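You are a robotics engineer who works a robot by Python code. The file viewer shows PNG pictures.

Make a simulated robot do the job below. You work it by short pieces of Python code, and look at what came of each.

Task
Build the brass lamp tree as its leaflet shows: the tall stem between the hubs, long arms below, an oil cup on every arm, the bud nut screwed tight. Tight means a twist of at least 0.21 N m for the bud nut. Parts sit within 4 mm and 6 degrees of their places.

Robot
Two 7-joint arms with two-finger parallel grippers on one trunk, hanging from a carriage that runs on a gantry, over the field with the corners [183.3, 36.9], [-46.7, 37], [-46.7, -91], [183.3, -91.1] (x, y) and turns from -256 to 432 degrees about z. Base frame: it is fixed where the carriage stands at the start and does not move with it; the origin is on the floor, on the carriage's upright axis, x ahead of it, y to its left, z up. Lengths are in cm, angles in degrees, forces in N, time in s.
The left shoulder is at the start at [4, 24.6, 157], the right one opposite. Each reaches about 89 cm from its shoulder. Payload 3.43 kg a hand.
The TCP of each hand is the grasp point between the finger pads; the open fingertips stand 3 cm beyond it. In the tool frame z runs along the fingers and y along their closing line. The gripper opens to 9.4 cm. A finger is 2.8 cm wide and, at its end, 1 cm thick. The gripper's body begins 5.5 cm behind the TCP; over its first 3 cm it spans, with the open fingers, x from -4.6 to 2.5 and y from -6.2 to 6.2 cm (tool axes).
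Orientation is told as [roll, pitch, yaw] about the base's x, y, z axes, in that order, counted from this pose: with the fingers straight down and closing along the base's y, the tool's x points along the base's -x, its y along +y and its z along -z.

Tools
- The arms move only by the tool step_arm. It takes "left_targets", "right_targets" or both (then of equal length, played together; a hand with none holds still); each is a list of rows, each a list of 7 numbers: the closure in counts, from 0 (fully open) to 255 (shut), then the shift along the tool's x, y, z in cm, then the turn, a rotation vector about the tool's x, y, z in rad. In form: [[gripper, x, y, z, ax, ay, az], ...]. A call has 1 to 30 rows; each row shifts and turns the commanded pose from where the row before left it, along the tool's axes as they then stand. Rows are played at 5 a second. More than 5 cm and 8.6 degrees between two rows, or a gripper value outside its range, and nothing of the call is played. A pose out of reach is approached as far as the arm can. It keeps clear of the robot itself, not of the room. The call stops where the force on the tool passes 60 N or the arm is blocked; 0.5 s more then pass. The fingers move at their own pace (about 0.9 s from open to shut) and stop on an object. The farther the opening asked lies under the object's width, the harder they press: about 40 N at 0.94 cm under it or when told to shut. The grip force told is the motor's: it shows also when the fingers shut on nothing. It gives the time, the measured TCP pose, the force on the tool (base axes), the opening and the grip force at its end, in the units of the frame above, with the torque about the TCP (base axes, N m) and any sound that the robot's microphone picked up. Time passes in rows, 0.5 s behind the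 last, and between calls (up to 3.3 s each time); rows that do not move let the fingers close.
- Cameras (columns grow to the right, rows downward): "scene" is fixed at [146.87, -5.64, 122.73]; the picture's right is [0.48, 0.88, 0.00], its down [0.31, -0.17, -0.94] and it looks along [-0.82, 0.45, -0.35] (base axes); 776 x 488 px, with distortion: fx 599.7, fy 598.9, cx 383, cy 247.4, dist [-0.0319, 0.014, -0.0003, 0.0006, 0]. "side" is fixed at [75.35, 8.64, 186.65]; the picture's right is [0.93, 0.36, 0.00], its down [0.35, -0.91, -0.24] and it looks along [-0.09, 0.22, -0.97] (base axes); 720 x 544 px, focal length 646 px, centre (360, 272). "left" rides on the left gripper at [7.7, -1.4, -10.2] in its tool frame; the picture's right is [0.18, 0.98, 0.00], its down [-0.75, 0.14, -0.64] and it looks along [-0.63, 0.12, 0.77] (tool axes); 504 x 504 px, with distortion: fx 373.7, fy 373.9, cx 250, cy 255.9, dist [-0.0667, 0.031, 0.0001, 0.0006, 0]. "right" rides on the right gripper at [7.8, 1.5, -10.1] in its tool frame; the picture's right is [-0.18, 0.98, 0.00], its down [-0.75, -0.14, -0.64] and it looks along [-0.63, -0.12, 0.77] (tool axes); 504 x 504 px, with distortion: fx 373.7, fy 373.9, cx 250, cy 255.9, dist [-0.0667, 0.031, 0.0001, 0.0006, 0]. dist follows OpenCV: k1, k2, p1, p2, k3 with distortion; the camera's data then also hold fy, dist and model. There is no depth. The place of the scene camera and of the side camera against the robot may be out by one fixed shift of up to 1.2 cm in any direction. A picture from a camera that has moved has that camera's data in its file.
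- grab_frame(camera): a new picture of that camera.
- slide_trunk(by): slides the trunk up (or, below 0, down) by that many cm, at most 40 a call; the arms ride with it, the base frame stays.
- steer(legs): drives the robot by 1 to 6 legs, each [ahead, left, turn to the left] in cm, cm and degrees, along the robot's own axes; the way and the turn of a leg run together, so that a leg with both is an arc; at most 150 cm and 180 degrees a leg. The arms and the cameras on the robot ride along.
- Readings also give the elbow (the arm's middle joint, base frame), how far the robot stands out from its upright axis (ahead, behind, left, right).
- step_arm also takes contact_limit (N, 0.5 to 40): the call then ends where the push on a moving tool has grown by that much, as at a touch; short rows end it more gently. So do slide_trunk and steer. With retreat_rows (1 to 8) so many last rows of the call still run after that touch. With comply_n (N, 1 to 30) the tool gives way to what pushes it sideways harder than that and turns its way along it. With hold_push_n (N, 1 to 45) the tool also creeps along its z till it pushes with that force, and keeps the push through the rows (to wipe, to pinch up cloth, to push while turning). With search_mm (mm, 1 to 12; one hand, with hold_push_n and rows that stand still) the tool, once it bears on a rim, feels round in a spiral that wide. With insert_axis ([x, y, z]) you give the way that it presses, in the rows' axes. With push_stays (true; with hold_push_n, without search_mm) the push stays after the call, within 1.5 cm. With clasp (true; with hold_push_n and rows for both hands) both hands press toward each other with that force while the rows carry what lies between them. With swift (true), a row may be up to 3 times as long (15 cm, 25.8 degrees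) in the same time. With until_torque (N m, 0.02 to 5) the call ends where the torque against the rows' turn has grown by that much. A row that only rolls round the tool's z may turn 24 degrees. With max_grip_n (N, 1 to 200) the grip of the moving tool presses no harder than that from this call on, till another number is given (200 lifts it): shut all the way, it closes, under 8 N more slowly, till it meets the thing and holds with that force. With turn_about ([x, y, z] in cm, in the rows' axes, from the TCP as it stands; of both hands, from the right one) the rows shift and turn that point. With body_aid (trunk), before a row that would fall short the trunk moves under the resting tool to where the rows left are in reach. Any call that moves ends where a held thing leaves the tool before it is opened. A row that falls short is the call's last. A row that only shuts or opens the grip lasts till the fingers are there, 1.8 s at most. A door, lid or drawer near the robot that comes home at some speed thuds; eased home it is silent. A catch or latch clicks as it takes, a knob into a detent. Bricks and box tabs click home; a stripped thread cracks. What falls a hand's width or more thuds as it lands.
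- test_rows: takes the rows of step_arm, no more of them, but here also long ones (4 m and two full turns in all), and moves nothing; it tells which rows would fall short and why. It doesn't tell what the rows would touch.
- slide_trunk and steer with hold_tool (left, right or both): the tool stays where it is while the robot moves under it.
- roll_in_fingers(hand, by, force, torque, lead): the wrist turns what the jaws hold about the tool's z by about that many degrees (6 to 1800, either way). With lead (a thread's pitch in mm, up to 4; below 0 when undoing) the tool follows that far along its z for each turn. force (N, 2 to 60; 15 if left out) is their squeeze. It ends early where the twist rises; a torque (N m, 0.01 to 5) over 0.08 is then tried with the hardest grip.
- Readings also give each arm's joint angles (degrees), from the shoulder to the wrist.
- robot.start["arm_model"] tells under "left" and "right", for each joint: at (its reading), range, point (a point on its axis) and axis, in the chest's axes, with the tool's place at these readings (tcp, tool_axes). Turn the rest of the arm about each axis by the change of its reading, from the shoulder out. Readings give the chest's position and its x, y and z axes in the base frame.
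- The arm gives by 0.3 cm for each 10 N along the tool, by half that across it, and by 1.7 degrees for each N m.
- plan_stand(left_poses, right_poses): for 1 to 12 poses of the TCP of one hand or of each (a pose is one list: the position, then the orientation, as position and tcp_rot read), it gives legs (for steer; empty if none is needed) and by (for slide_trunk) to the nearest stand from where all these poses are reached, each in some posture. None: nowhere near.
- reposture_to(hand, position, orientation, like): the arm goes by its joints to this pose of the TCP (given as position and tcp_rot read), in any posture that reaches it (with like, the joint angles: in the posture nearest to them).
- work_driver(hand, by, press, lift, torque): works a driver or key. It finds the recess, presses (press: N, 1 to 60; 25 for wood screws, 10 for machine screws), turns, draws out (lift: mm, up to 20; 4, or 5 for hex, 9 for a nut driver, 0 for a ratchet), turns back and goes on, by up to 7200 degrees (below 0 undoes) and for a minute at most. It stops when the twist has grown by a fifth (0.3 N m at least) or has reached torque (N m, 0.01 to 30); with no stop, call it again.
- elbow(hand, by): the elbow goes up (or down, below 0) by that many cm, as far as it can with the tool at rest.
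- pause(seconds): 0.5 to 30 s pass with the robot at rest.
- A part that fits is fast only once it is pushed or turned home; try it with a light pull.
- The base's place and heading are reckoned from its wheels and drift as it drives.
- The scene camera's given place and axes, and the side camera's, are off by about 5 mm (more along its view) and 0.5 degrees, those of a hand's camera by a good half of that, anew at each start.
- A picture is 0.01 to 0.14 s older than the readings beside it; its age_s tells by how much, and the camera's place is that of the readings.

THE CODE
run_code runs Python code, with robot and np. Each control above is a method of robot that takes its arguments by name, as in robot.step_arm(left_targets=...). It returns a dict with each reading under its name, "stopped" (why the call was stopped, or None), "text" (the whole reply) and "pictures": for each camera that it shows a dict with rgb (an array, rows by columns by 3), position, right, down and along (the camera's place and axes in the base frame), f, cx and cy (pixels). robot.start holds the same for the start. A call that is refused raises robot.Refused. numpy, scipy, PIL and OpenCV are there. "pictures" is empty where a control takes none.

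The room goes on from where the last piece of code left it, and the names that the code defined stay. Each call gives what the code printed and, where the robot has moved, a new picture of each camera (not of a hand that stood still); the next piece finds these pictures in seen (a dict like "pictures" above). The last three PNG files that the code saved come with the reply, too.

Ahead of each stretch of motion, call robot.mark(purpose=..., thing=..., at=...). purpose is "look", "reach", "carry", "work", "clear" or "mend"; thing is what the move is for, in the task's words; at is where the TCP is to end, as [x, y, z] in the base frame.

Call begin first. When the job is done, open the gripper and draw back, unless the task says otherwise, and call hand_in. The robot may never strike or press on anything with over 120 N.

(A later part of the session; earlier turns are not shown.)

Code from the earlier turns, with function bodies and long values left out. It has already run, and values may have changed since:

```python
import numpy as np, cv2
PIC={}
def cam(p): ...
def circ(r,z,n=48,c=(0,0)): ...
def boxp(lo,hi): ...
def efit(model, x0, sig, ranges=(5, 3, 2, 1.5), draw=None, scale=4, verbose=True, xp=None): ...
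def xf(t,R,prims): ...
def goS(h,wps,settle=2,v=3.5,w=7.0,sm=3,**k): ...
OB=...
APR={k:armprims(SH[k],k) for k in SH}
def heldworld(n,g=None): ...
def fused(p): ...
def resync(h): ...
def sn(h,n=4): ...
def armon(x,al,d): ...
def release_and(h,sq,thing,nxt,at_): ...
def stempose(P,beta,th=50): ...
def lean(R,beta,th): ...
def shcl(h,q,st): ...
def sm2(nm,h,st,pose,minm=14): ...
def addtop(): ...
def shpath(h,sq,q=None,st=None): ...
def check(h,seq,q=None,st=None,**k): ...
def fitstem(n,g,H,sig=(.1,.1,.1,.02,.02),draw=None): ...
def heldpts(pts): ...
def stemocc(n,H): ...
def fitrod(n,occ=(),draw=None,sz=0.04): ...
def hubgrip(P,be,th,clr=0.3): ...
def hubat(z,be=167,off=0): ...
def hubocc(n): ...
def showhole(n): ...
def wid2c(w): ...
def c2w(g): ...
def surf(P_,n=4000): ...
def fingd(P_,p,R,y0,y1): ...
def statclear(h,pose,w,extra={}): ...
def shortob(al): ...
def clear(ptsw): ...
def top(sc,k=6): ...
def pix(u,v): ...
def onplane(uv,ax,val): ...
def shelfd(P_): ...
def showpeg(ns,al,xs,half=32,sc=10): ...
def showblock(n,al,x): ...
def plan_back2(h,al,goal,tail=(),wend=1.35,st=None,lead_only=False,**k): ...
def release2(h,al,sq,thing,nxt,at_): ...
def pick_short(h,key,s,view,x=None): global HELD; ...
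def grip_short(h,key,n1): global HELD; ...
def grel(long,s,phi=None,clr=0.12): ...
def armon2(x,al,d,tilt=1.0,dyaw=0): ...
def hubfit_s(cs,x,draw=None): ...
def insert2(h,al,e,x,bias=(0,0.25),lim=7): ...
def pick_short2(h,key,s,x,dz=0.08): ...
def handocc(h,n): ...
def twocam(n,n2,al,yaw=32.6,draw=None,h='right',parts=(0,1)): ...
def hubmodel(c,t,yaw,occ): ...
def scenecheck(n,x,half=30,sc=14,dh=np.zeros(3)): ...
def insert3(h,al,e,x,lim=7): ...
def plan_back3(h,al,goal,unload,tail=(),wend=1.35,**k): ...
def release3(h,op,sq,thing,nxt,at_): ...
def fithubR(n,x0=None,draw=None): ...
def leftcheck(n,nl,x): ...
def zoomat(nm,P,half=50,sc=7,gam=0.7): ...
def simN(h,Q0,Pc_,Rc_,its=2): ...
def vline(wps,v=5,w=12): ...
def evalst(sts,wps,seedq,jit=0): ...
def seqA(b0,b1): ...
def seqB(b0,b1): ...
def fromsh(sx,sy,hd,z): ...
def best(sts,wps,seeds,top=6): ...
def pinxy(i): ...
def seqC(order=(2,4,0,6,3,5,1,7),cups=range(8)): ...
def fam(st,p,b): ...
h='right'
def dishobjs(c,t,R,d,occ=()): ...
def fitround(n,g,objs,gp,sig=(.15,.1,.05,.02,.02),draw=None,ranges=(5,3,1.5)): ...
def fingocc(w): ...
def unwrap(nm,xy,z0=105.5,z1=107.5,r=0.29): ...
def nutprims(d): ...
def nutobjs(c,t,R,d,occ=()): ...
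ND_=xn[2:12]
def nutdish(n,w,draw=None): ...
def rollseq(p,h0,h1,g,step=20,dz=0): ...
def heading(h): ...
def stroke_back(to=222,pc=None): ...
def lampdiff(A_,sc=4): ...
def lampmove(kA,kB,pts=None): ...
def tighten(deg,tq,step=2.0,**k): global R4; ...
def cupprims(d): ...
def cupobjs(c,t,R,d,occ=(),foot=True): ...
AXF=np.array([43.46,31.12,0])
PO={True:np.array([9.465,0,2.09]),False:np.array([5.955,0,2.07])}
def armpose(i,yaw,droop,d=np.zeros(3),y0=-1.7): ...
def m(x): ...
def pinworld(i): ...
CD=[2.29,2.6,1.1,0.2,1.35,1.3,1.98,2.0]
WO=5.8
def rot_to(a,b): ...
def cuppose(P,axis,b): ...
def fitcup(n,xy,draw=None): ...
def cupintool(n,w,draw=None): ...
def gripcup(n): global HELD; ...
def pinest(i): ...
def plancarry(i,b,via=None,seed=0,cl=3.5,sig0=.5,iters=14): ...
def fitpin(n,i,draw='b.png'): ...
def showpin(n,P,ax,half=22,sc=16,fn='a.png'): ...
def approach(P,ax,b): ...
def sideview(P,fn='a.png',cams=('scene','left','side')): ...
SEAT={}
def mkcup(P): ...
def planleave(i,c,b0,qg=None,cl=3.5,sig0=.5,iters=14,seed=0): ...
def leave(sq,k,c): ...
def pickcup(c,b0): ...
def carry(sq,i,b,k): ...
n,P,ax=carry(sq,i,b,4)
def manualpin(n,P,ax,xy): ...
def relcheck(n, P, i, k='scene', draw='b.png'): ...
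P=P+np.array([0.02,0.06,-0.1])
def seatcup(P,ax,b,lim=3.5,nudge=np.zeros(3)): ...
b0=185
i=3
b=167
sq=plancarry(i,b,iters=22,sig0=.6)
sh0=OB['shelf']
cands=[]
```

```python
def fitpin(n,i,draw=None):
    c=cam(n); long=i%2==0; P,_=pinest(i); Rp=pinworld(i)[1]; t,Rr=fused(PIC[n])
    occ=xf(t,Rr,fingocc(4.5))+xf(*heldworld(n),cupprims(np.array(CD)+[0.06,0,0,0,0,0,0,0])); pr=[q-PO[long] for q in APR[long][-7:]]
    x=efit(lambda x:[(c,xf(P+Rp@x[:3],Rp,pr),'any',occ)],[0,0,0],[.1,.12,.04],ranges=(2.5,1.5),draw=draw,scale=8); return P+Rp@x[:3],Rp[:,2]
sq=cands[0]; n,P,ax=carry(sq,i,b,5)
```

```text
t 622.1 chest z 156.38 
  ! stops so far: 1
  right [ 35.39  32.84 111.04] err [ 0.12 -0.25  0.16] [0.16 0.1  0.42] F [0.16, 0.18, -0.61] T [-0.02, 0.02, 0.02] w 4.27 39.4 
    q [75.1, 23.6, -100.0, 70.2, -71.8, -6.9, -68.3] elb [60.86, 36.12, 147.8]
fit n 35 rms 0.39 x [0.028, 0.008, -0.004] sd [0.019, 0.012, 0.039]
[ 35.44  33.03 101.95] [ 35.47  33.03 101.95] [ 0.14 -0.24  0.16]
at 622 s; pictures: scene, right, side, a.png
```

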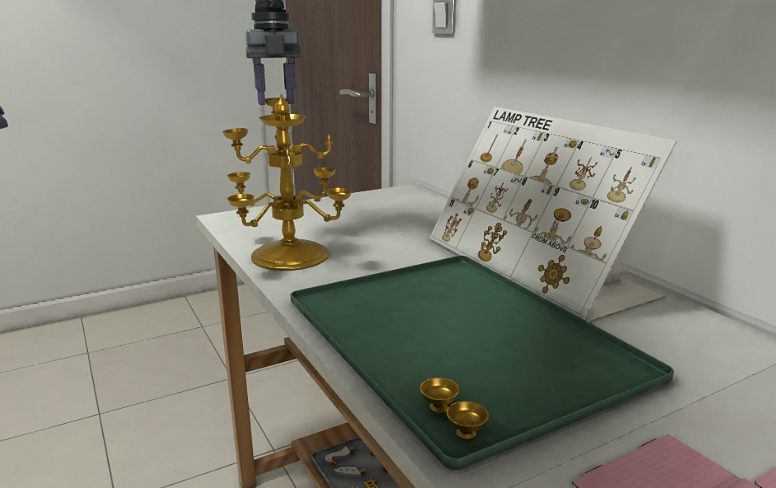

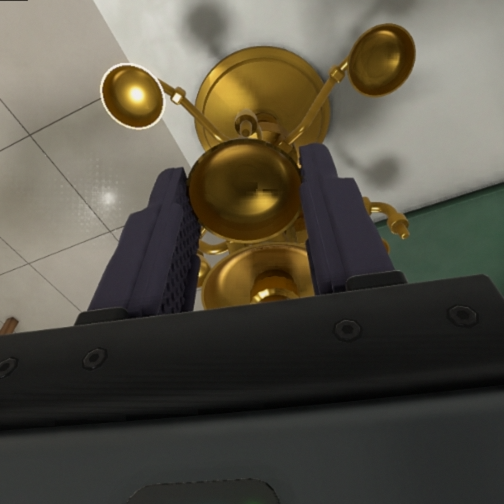

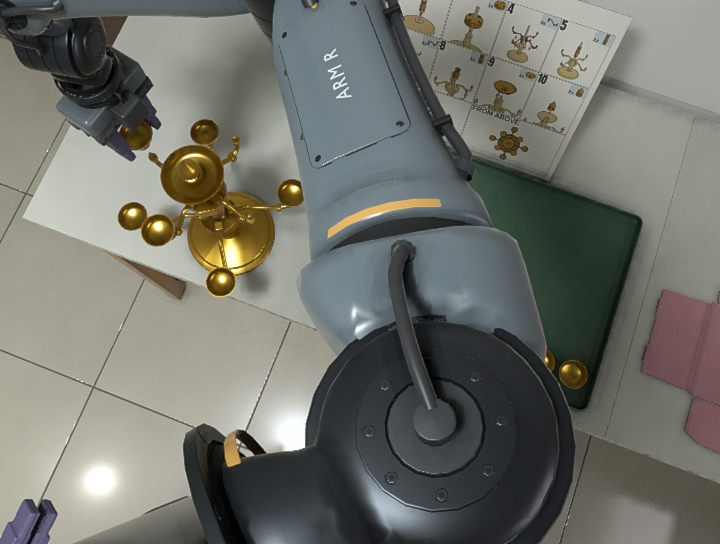

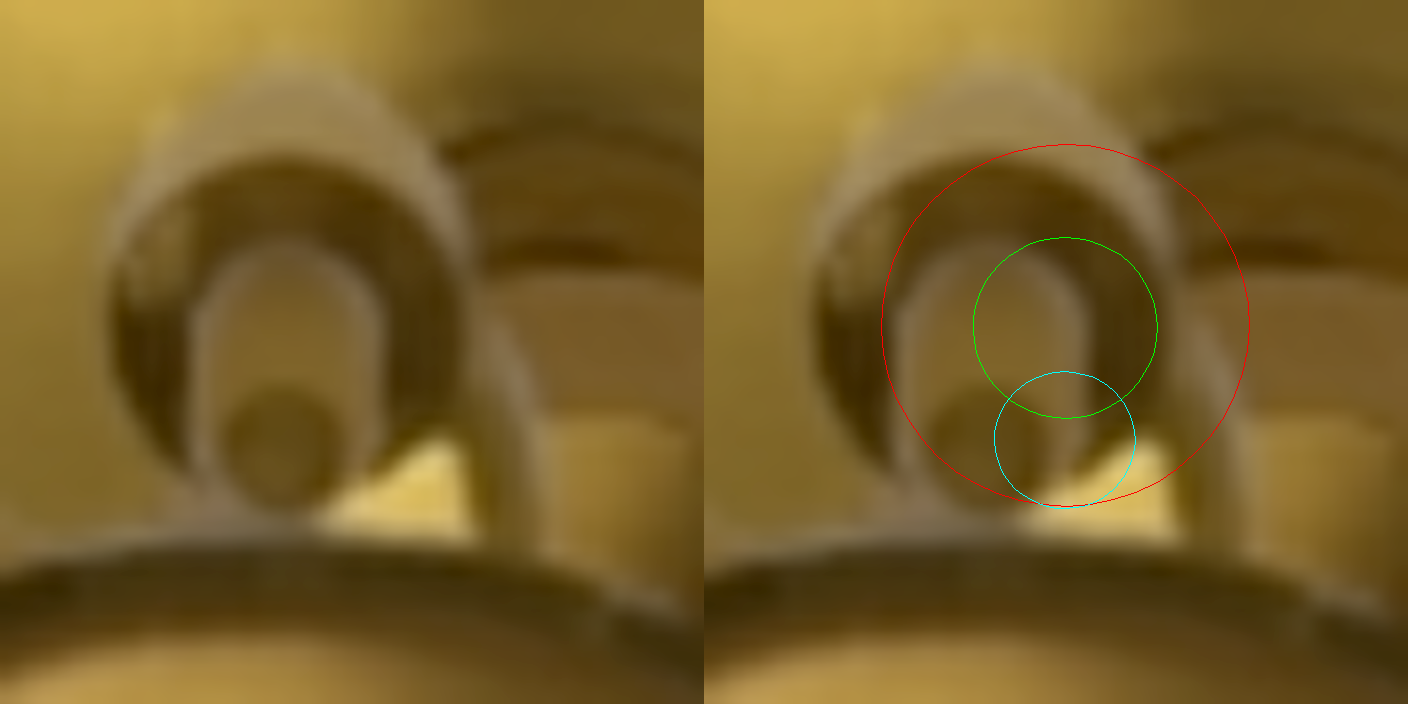

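```python
P=manualpin(n,P,ax,(288,334)); print(heldworld(n)[0]-4.1*ax-P); relcheck(n,P,i,'side')
```

```text
[ 35.36  32.81 101.95] vs estimate [ 35.47  33.03 101.95]
[ 0.22 -0.01  0.16]
pin [-0.11  0.23] cup [0.47 0.15] -> the pin lies -0.58 further along [ 0.52  0.86 -0.  ] and 0.08 higher
at 622 s; pictures: a.png, b.png
```

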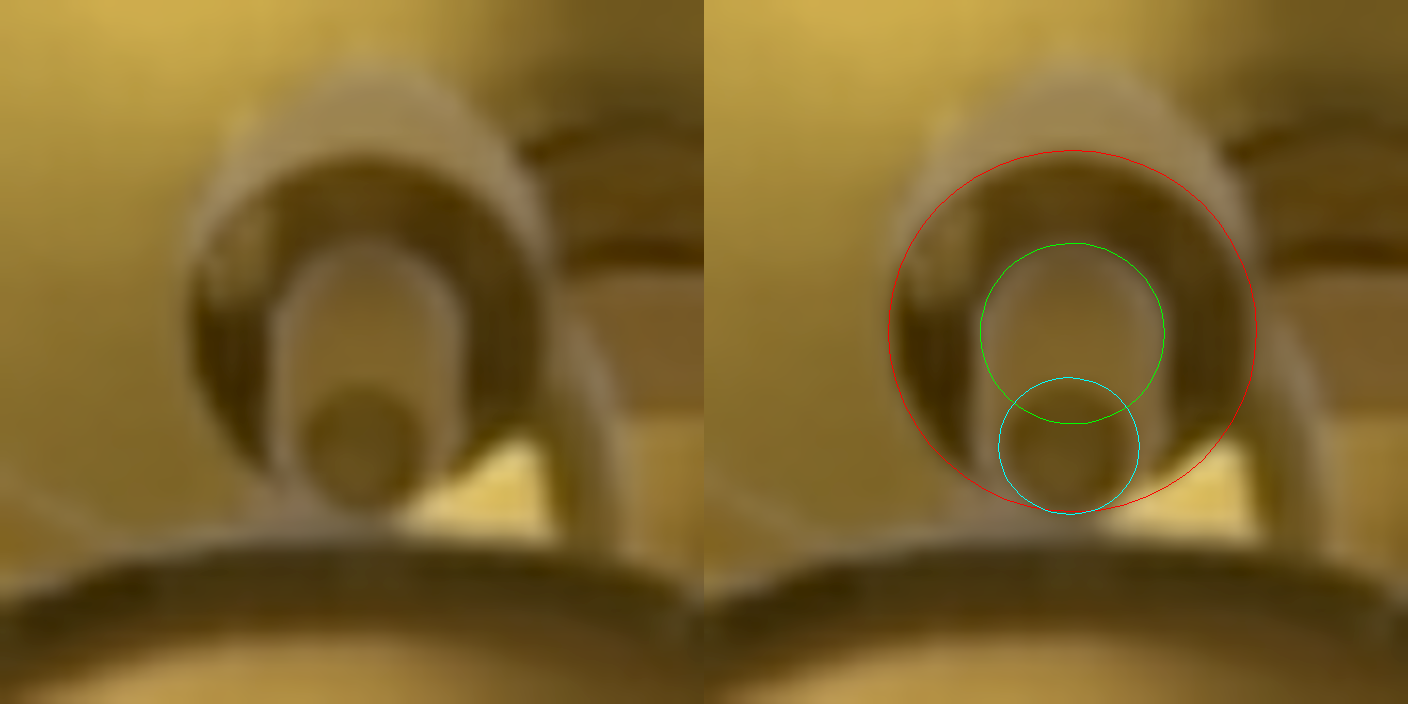

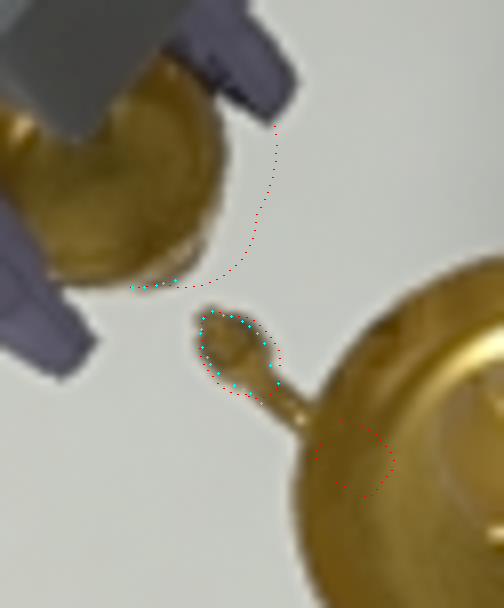

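```python
def relcheck(n,P,i,k='scene',draw='b.png',x0=(0,0)):
    nm=sn(k,8); c=cam(nm); long=i%2==0; Rp=pinworld(i)[1]; pr=[q-PO[long] for q in APR[long][-2:]]; t,Rr=heldworld(n); v=P-c['position']; rt=np.cross(v,[0,0,1.]); rt/=np.linalg.norm(rt)
    fo=xf(*fused(PIC[n]),fingocc(4.4)+[boxp((-4.6,-6,-12),(2.6,6,-5.3))]); tube=[q-PO[long] for q in APR[long][-7:-2]]
    x=efit(lambda x:[(c,xf(P+x[0]*rt+[0,0,x[1]],Rp,pr+tube[-2:]),'gold',()),(c,xf(t+x[2]*rt+[0,0,x[3]],Rr,cupprims(CD)),'gold',[q+x[2]*rt for q in fo])],[*x0,*x0],[.4]*4,ranges=(3,2,1.2),draw=draw,verbose=False)
    print('pin',x[:2].round(2),'cup',x[2:].round(2),'-> the pin lies',round(x[0]-x[2],2),'further along',rt.round(2),'and',round(x[1]-x[3],2),'higher'); return (x[0]-x[2])*rt,x[1]-x[3]
relcheck(n,P,i,'side',x0=(-0.25,0.3))
```

```text
pin [-0.13  0.29] cup [-0.12  0.96] -> the pin lies -0.01 further along [ 0.52  0.86 -0.  ] and -0.67 higher
at 622 s; pictures: b.png
```

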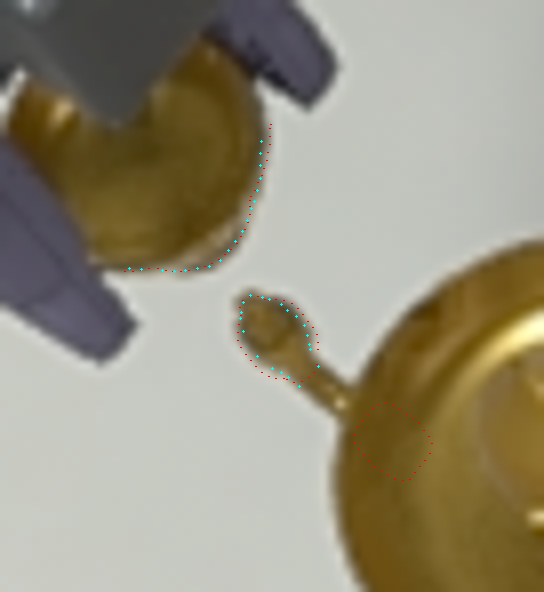

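```python
nm=sn('scene',10); c=cam(nm); t,Rr=heldworld(n); rt=c['right']; fo=xf(*fused(PIC[n]),fingocc(4.3)); nutw=xf(np.r_[AXF[:2],105.8],np.eye(3),nutprims(ND_))
dp=[np.vstack([circ(4.21,1.5),circ(4.21,1.4),circ(3.3,0.45),circ(1.3,0.0)])]
x=efit(lambda x:[(c,xf(np.r_[AXF[:2],105.1]+x[0]*rt+[0,0,x[1]],np.eye(3),dp),'gold',nutw+[np.vstack([circ(1.5,100,c=AXF[:2]),circ(1.5,105.2,c=AXF[:2])])]),(c,xf(np.r_[AXF[:2],105.8]+x[4]*rt+[0,0,x[5]],np.eye(3),nutprims(ND_)[1:]),'gold',xf(t,Rr,cupprims(CD))+xf(np.r_[AXF[:2],105.1],np.eye(3),dp)),(c,xf(t+x[2]*rt+[0,0,x[3]],Rr,cupprims(CD)[:1]),'gold',fo+nutw)],[0]*6,[.4]*6,ranges=(2.5,1.5,1.2),draw='b.png')
# the hand's height from the placed lower cups and the base in its own picture
c=cam(n); x2=efit(lambda x:[(c,xf(SEAT[k]+x,pinworld(k)[1],[circ(2.28,2.6,72)]),'gold',()) for k in(2,4)],[0,0,0],[.5,.5,.5],ranges=(4,2,1.2))
```

```text
fit n 60 rms 0.25 x [0.005, -0.164, 0.208, -0.222, -0.113, -0.157] sd [0.06, 0.026, 0.123, 0.051, 0.043, 0.122]
fit n 194 rms 0.31 x [0.097, 0.148, 0.065] sd [0.007, 0.006, 0.016]
at 622 s; pictures: b.png
```

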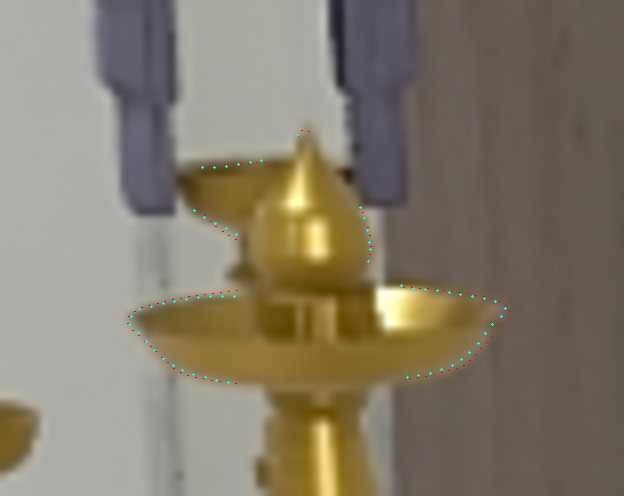

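```python
P=P+np.array([0.04,-0.01,-0.05])
e=approach(P,ax,b); r,n=seatcup(P,ax,b,nudge=0.1*np.array([0.22,0.97,0])); sideview(P)
```

```text
hover error [-0.01  0.07 -0.02]
t 626.5 chest z 156.38 
  ! stops so far: 1 
  ! stopped in row 12 (right hand): the force on the tool changed by as much as was asked; the commanded pose now lies on the row's line, as far along as the tool got
  right [ 35.26  32.89 106.75] err [0. 0. 0.] [0. 0. 0.] F [-0.9, -0.2, 1.3] T [-0.02, 0.03, 0.02] w 4.27 40.2 
    q [71.4, 20.5, -101.7, 62.9, -67.7, -6.6, -71.5] elb [60.23, 34.68, 145.22]
foot - collar [-0.06  0.06  0.02] along 0.02
at 627 s; pictures: scene, right, side, a.png
```

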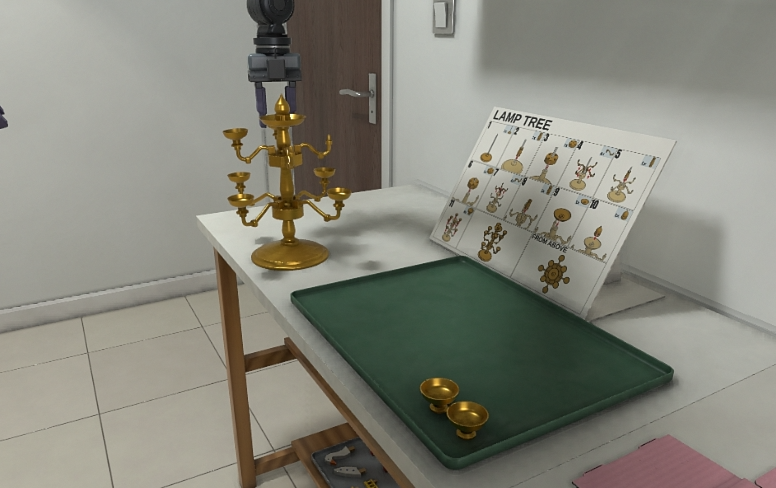

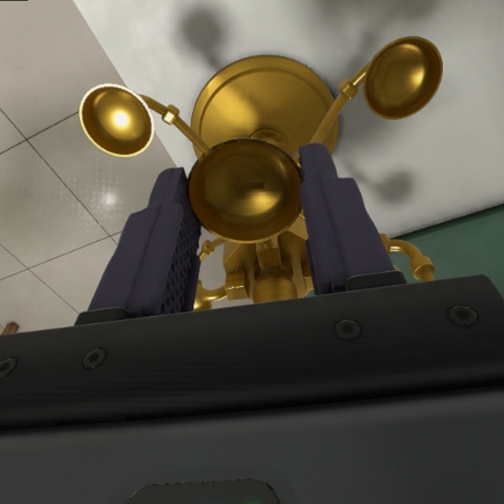

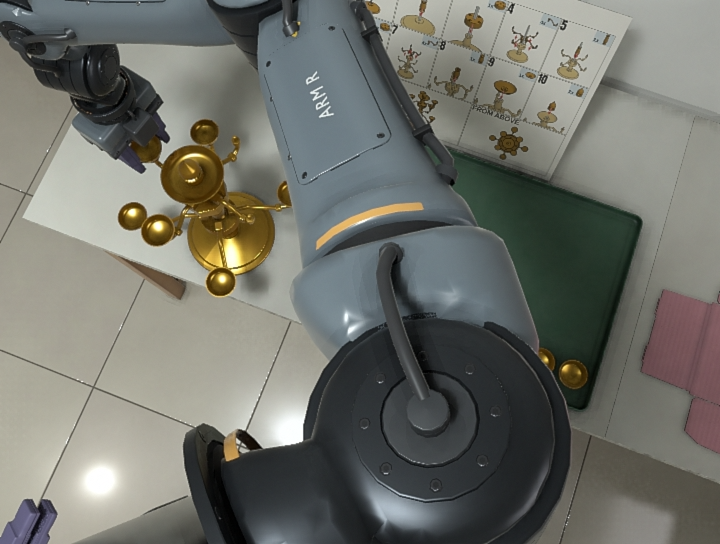

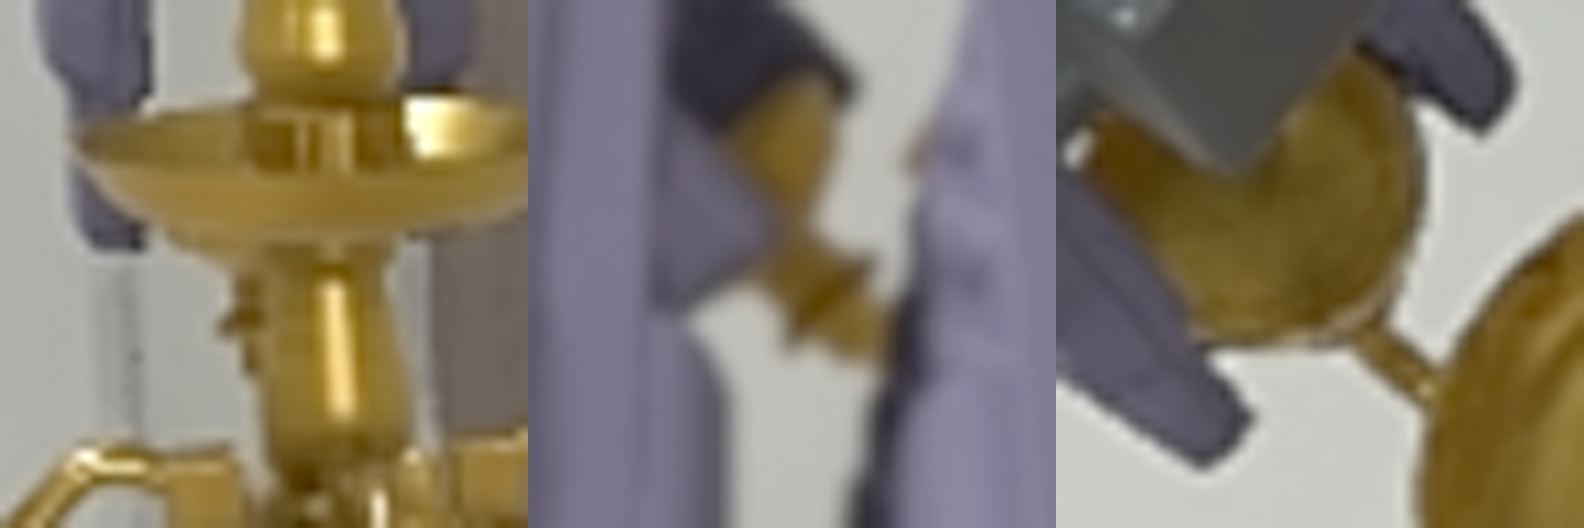

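```python
b0=152; cands=[planleave(3,6,b0,iters=24,sig0=.6,seed=s) for s in(0,1,2)]
```

```text
plan cost 34.8 clear 2.8 margin 15 [[41, 36, 116], [51, 37, 115], [63, 36, 103], [75, 33, 95], [88, 30, 92]]
 rows 27 min margin 14 (j5 row 2) max err 0.00 end q [  18.   71. -120.   85.   11.  -12.  -93.] elbow [ 96.  35. 143.] max dq 8
   near: fing-C3 0.6@0, fing-nutL 2.6@4, fing-A167 2.7@0, fing-dishL 2.8@2, fing-cup6 3.1@26, fing-cup7 3.2@26, box-nutL 3.5@0
   shelf 10.3@9 elbow [ 84.  42. 149.] min j2 21
 plan cost 34.9 clear 2.9 margin 15 [[41, 36, 116], [51, 37, 115], [64, 35, 104], [76, 33, 96], [88, 31, 92]]
 rows 27 min margin 15 (j5 row 2) max err 0.00 end q [  18.   71. -120.   85.   11.  -12.  -93.] elbow [ 96.  35. 143.] max dq 8
   near: fing-C3 0.6@0, fing-nutL 2.6@4, fing-A167 2.7@0, fing-dishL 2.8@2, fing-cup6 3.1@26, fing-cup7 3.2@26, box-nutL 3.5@0
   shelf 10.3@7 elbow [ 80.  42. 150.] min j2 21
 plan cost 35.1 clear 2.9 margin 15 [[40, 35, 116], [50, 36, 116], [62, 35, 107], [74, 32, 98], [87, 30, 93]]
 rows 27 min margin 15 (j5 row 2) max err 0.00 end q [  18.   71. -120.   85.   11.  -12.  -93.] elbow [ 96.  35. 143.] max dq 8
   near: fing-C3 0.6@0, fing-A167 2.7@0, fing-nutL 2.8@4, fing-dishL 2.8@2, fing-cup6 3.1@26, fing-cup7 3.2@26, box-nutL 3.5@0
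   shelf 10.3@7 elbow [ 80.  42. 150.] min j2 21
at 627 s; pictures: none, as the robot has not moved
```

```python
r=leave(cands[0],5,6); n=pickcup(6,b0); i=1; b=82
print(statclear(h,cuppose(*pinest(i),b),WO)); cands=[plancarry(i,b,iters=20,sig0=.5,seed=s) for s in(0,1)]; sideview(SEAT[3])
```

```text
open 5.87 [0.1, 0.6, 0.5]
t 633.2 chest z 156.38 
  ! stops so far: 1
  right [98.84 28.34 88.87] err [0.11 0.   0.07] [ 0.1  -0.05 -0.15] F [0.21, -0.2, -0.38] T [0.01, -0.02, 0.0] w 5.87 0.1 
    q [16.8, 71.7, -119.3, 84.8, 11.4, -12.5, -92.9] elb [96.35, 34.9, 143.18]
fit n 200 rms 0.07 x [-0.031, -0.124, 8.609] sd [0.006, 0.003, 0.015]
cup at [98.81 28.23 80.26]
fit n 237 rms 0.11 x [0.054, 0.1, 4.703] sd [0.005, 0.002, 0.009]
t 636.6 chest z 156.38 
  ! stops so far: 1
  right [98.88 28.16 85.01] err [ 0.05 -0.07  0.01] [-0.08 -0.02 -0.01] F [-0.14, -0.13, 0.3] T [0.01, 0.04, -0.02] w 4.34 39.9 
    q [13.7, 64.5, -118.3, 75.0, 12.1, -10.1, -89.6] elb [95.08, 33.85, 139.39]
fit n 173 rms 0.09 x [0.047, -0.006, 4.695] sd [0.006, 0.003, 0.011]
fit n 173 rms 0.08 x [0.001, 0.0, -0.002, -0.002, 0.002] sd [0.011, 0.004, 0.02, 0.004, 0.004]
held [ 0.05 -0.01  4.69] axis [-0.  0. -1.] world [98.83 28.17 80.31] [0. 0. 1.]
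fing-A77 2.2, fing-dishL 3.0, box-nutL 3.3
 plan cost 42.1 clear 2.7 margin 16 [[93, 30, 89], [83, 34, 90], [72, 37, 94], [62, 39, 101], [53, 39, 107]]
 rows 24 min margin 16 (j5 row 22) max err 0.00 end q [ 73.  44. -99.  84. -68.  -7.  10.] elbow [ 72.  41. 148.] max dq 9
   near: held-cup7 0.6@0, held-tray 0.7@0, fing-cup7 0.8@0, held-table 1.0@0, held-dishL 2.3@23, fing-tray 2.4@0, held-A77 2.6@23, fing-table 2.7@0, fing-dishL 2.7@20
   shelf 8.5@17 elbow [ 79.  41. 147.] min j2 44
 plan cost 42.1 clear 2.7 margin 16 [[93, 30, 88], [82, 33, 90], [72, 37, 95], [62, 38, 102], [53, 39, 108]]
 rows 24 min margin 16 (j5 row 22) max err 0.00 end q [ 73.  44. -99.  84. -68.  -7.  10.] elbow [ 72.  41. 148.] max dq 9
   near: held-cup7 0.6@0, held-tray 0.6@0, fing-cup7 0.8@0, held-table 1.0@0, held-dishL 2.3@23, fing-tray 2.4@0, held-A77 2.6@23, fing-table 2.7@0, fing-dishL 2.7@20
   shelf 8.6@17 elbow [ 79.  41. 147.] min j2 44
at 637 s; pictures: scene, right, side, b.png, a.png
```

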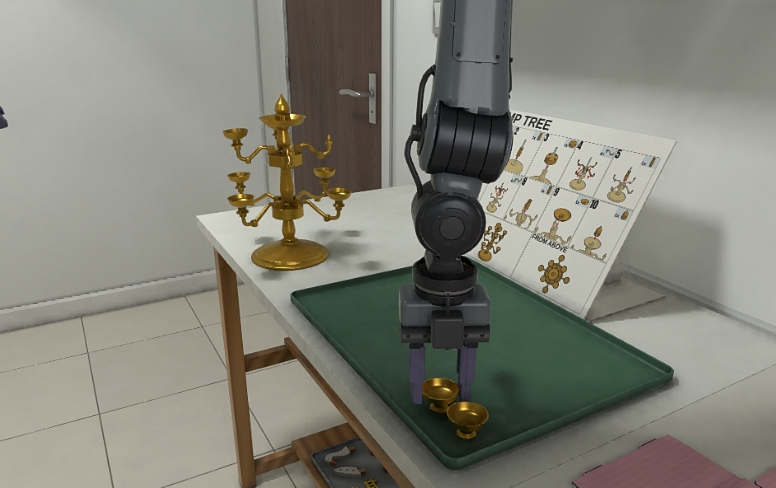

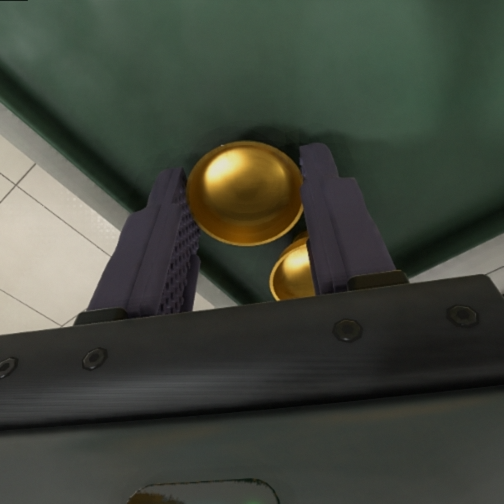

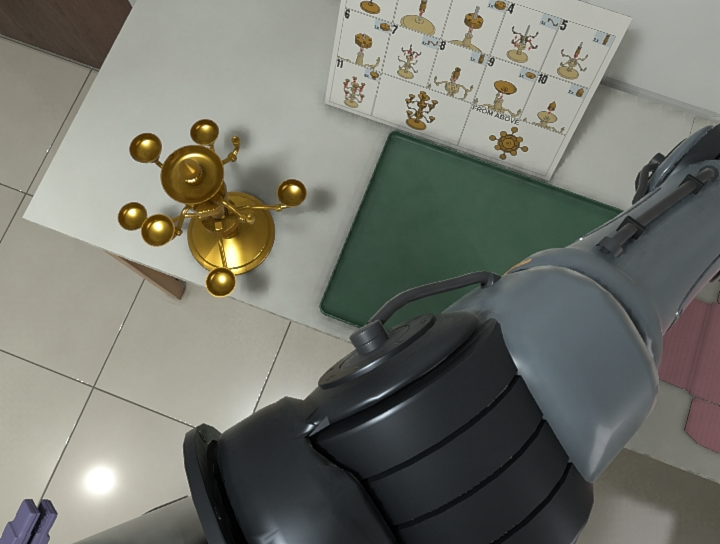

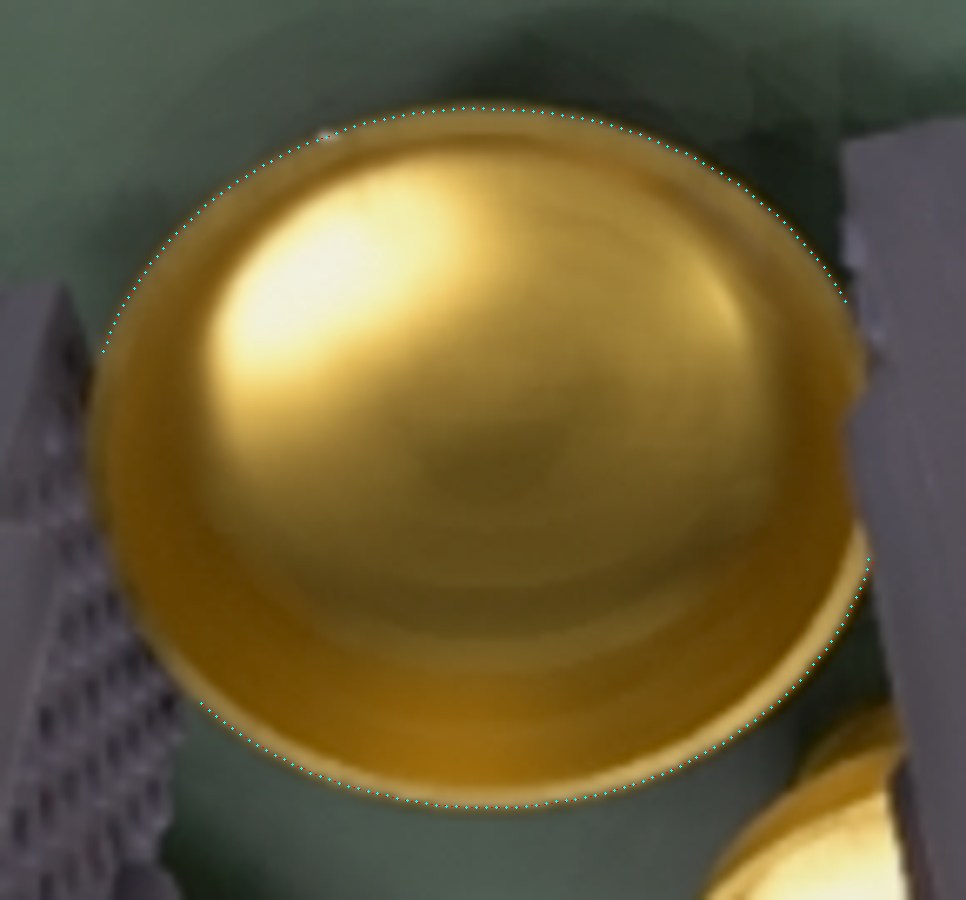

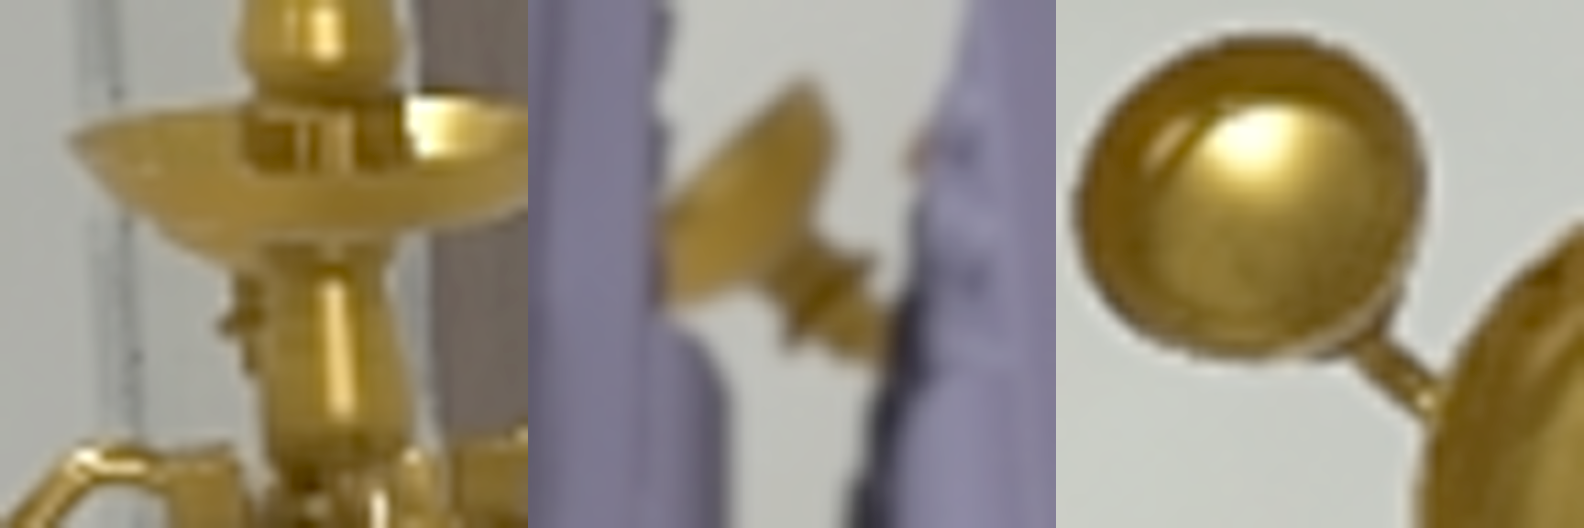

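```python
n,P,ax=carry(cands[1],i,b,6)
```

```text
t 641.9 chest z 156.22 
  ! stops so far: 1
  right [ 45.46  39.3  110.69] err [-0.05 -0.14  0.01] [-0.15 -0.02  0.19] F [-0.14, 0.35, -0.49] T [-0.03, -0.02, 0.01] w 4.34 39.9 
    q [73.8, 43.6, -99.6, 84.1, -67.6, -6.9, 9.8] elb [71.47, 41.36, 148.18]
fit n 36 rms 0.41 x [-0.062, -0.063, 0.0] sd [0.021, 0.01, 0.039]
[ 45.48  39.04 101.9 ] [ 45.43  39.12 101.9 ] [-0.09 -0.07  0.  ]
at 642 s; pictures: scene, right, side, a.png
```

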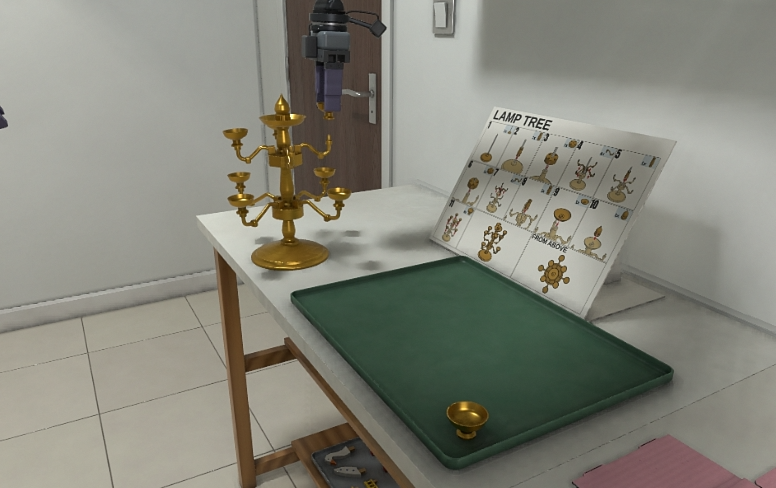

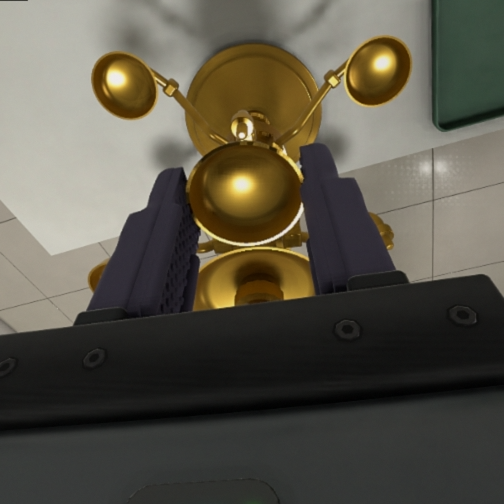

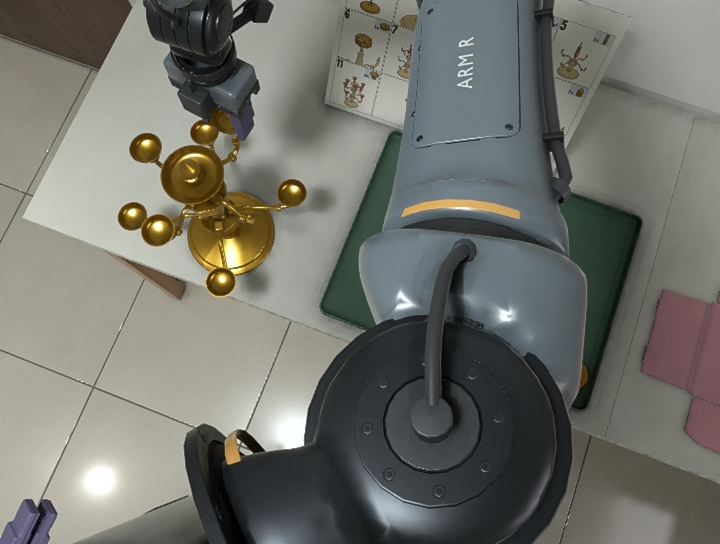

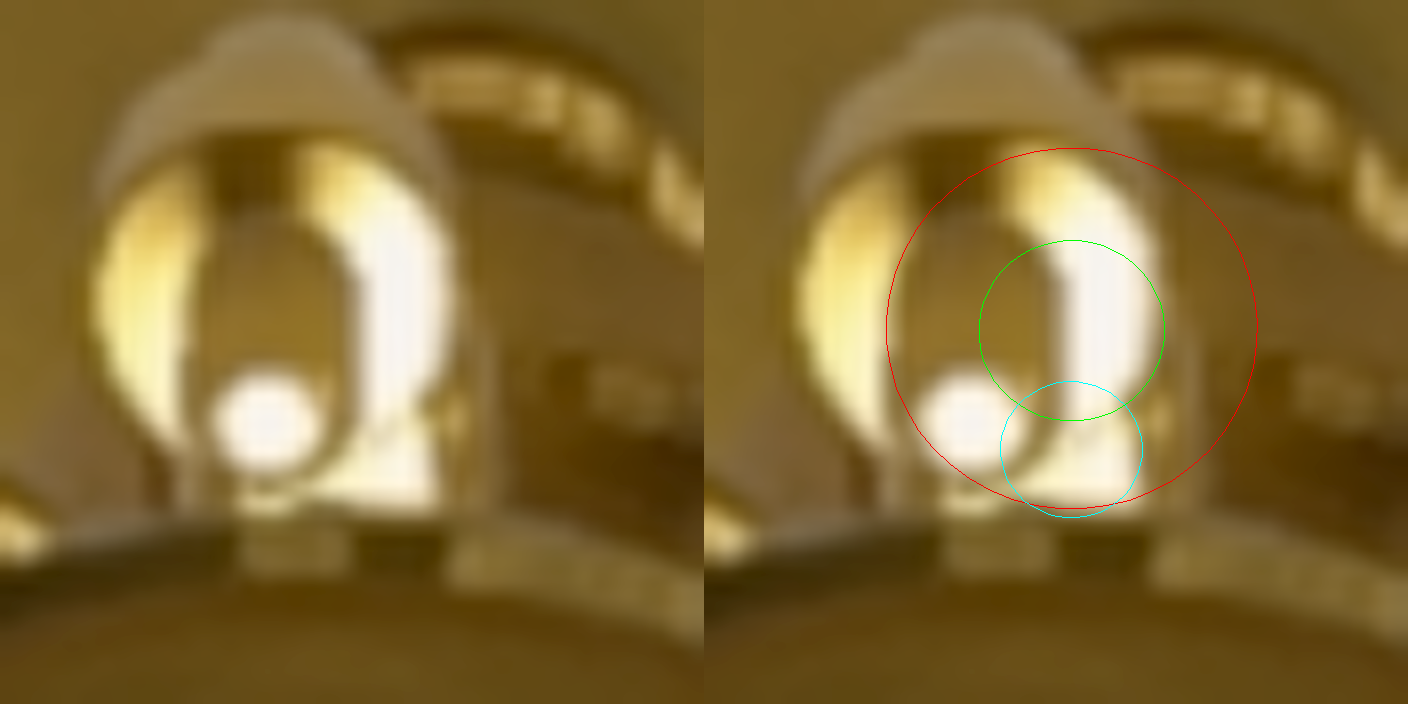

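```python
P=manualpin(n,P,ax,(271,307)); print(heldworld(n)[0]-4.1*ax-P); relcheck(n,P,i,'scene',x0=(0,-0.15))
```

```text
[ 45.21  39.22 101.9 ] vs estimate [ 45.43  39.12 101.9 ]
[ 0.18 -0.25  0.  ]
pin [-0.01 -0.11] cup [ 0.12 -0.17] -> the pin lies -0.13 further along [ 0.41  0.91 -0.  ] and 0.05 higher
at 642 s; pictures: a.png, b.png
```

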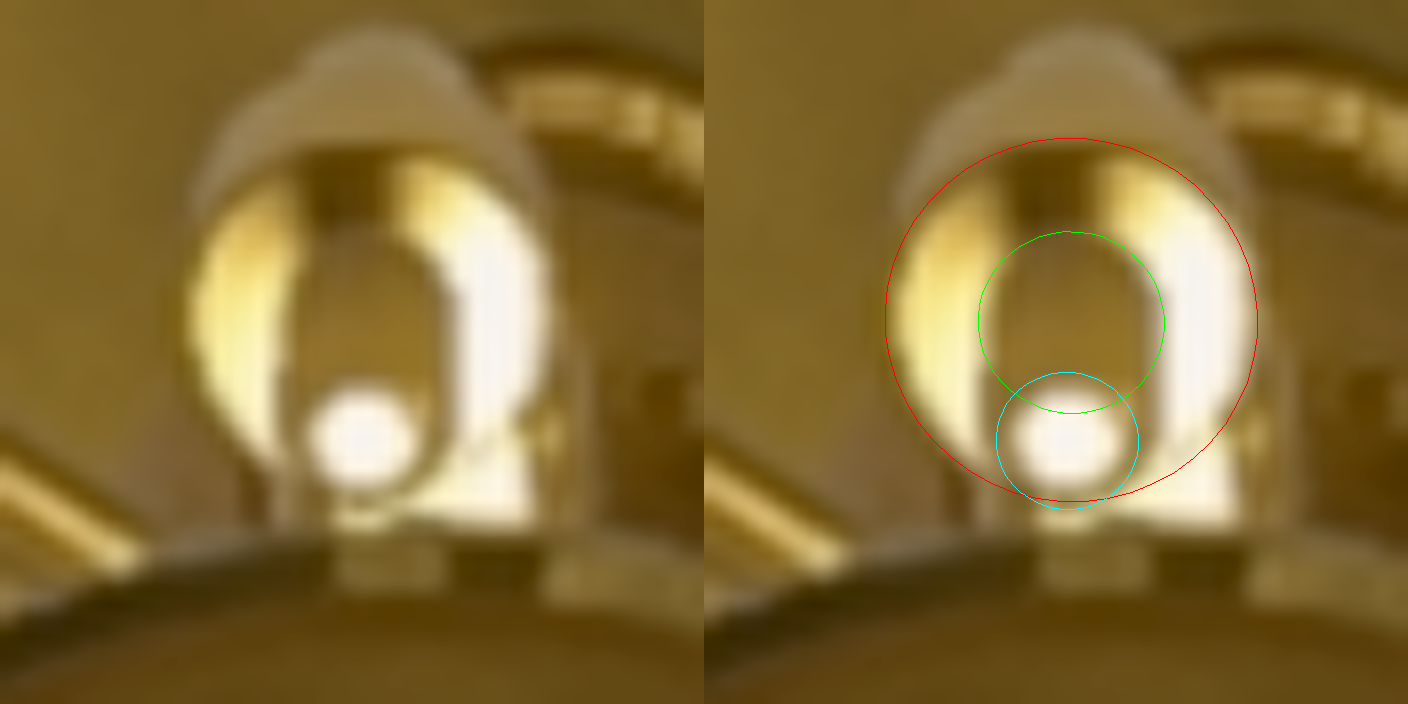

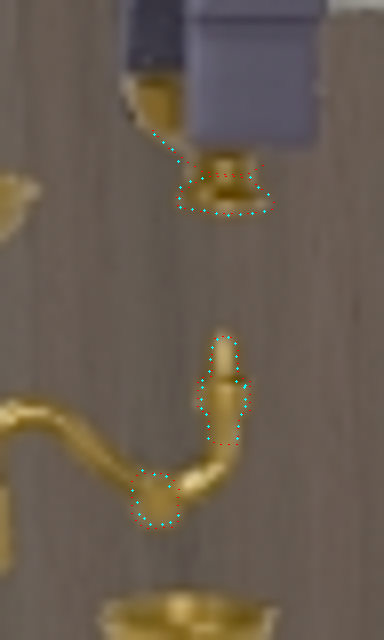

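```python
P=P+np.array([-0.015,-0.055,-0.02])
e=approach(P,ax,b); r,n=seatcup(P,ax,b,nudge=0.1*np.array([0.97,-0.22,0])); sideview(P)
```

```text
hover error [-0.01  0.1   0.08]
t 646.1 chest z 156.33 
  ! stops so far: 1 
  ! stopped in row 11 (right hand): the force on the tool changed by as much as was asked; the commanded pose now lies on the row's line, as far along as the tool got
  right [ 45.39  39.24 106.63] err [0. 0. 0.] [0. 0. 0.] F [-0.5, 0.9, 0.7] T [0.07, 0.05, -0.04] w 4.34 39.6 
    q [70.7, 40.8, -102.2, 78.7, -62.3, -6.9, 7.9] elb [70.71, 40.2, 146.68]
foot - collar [ 0.15 -0.08  0.06] along 0.06
at 646 s; pictures: scene, right, side, a.png
```

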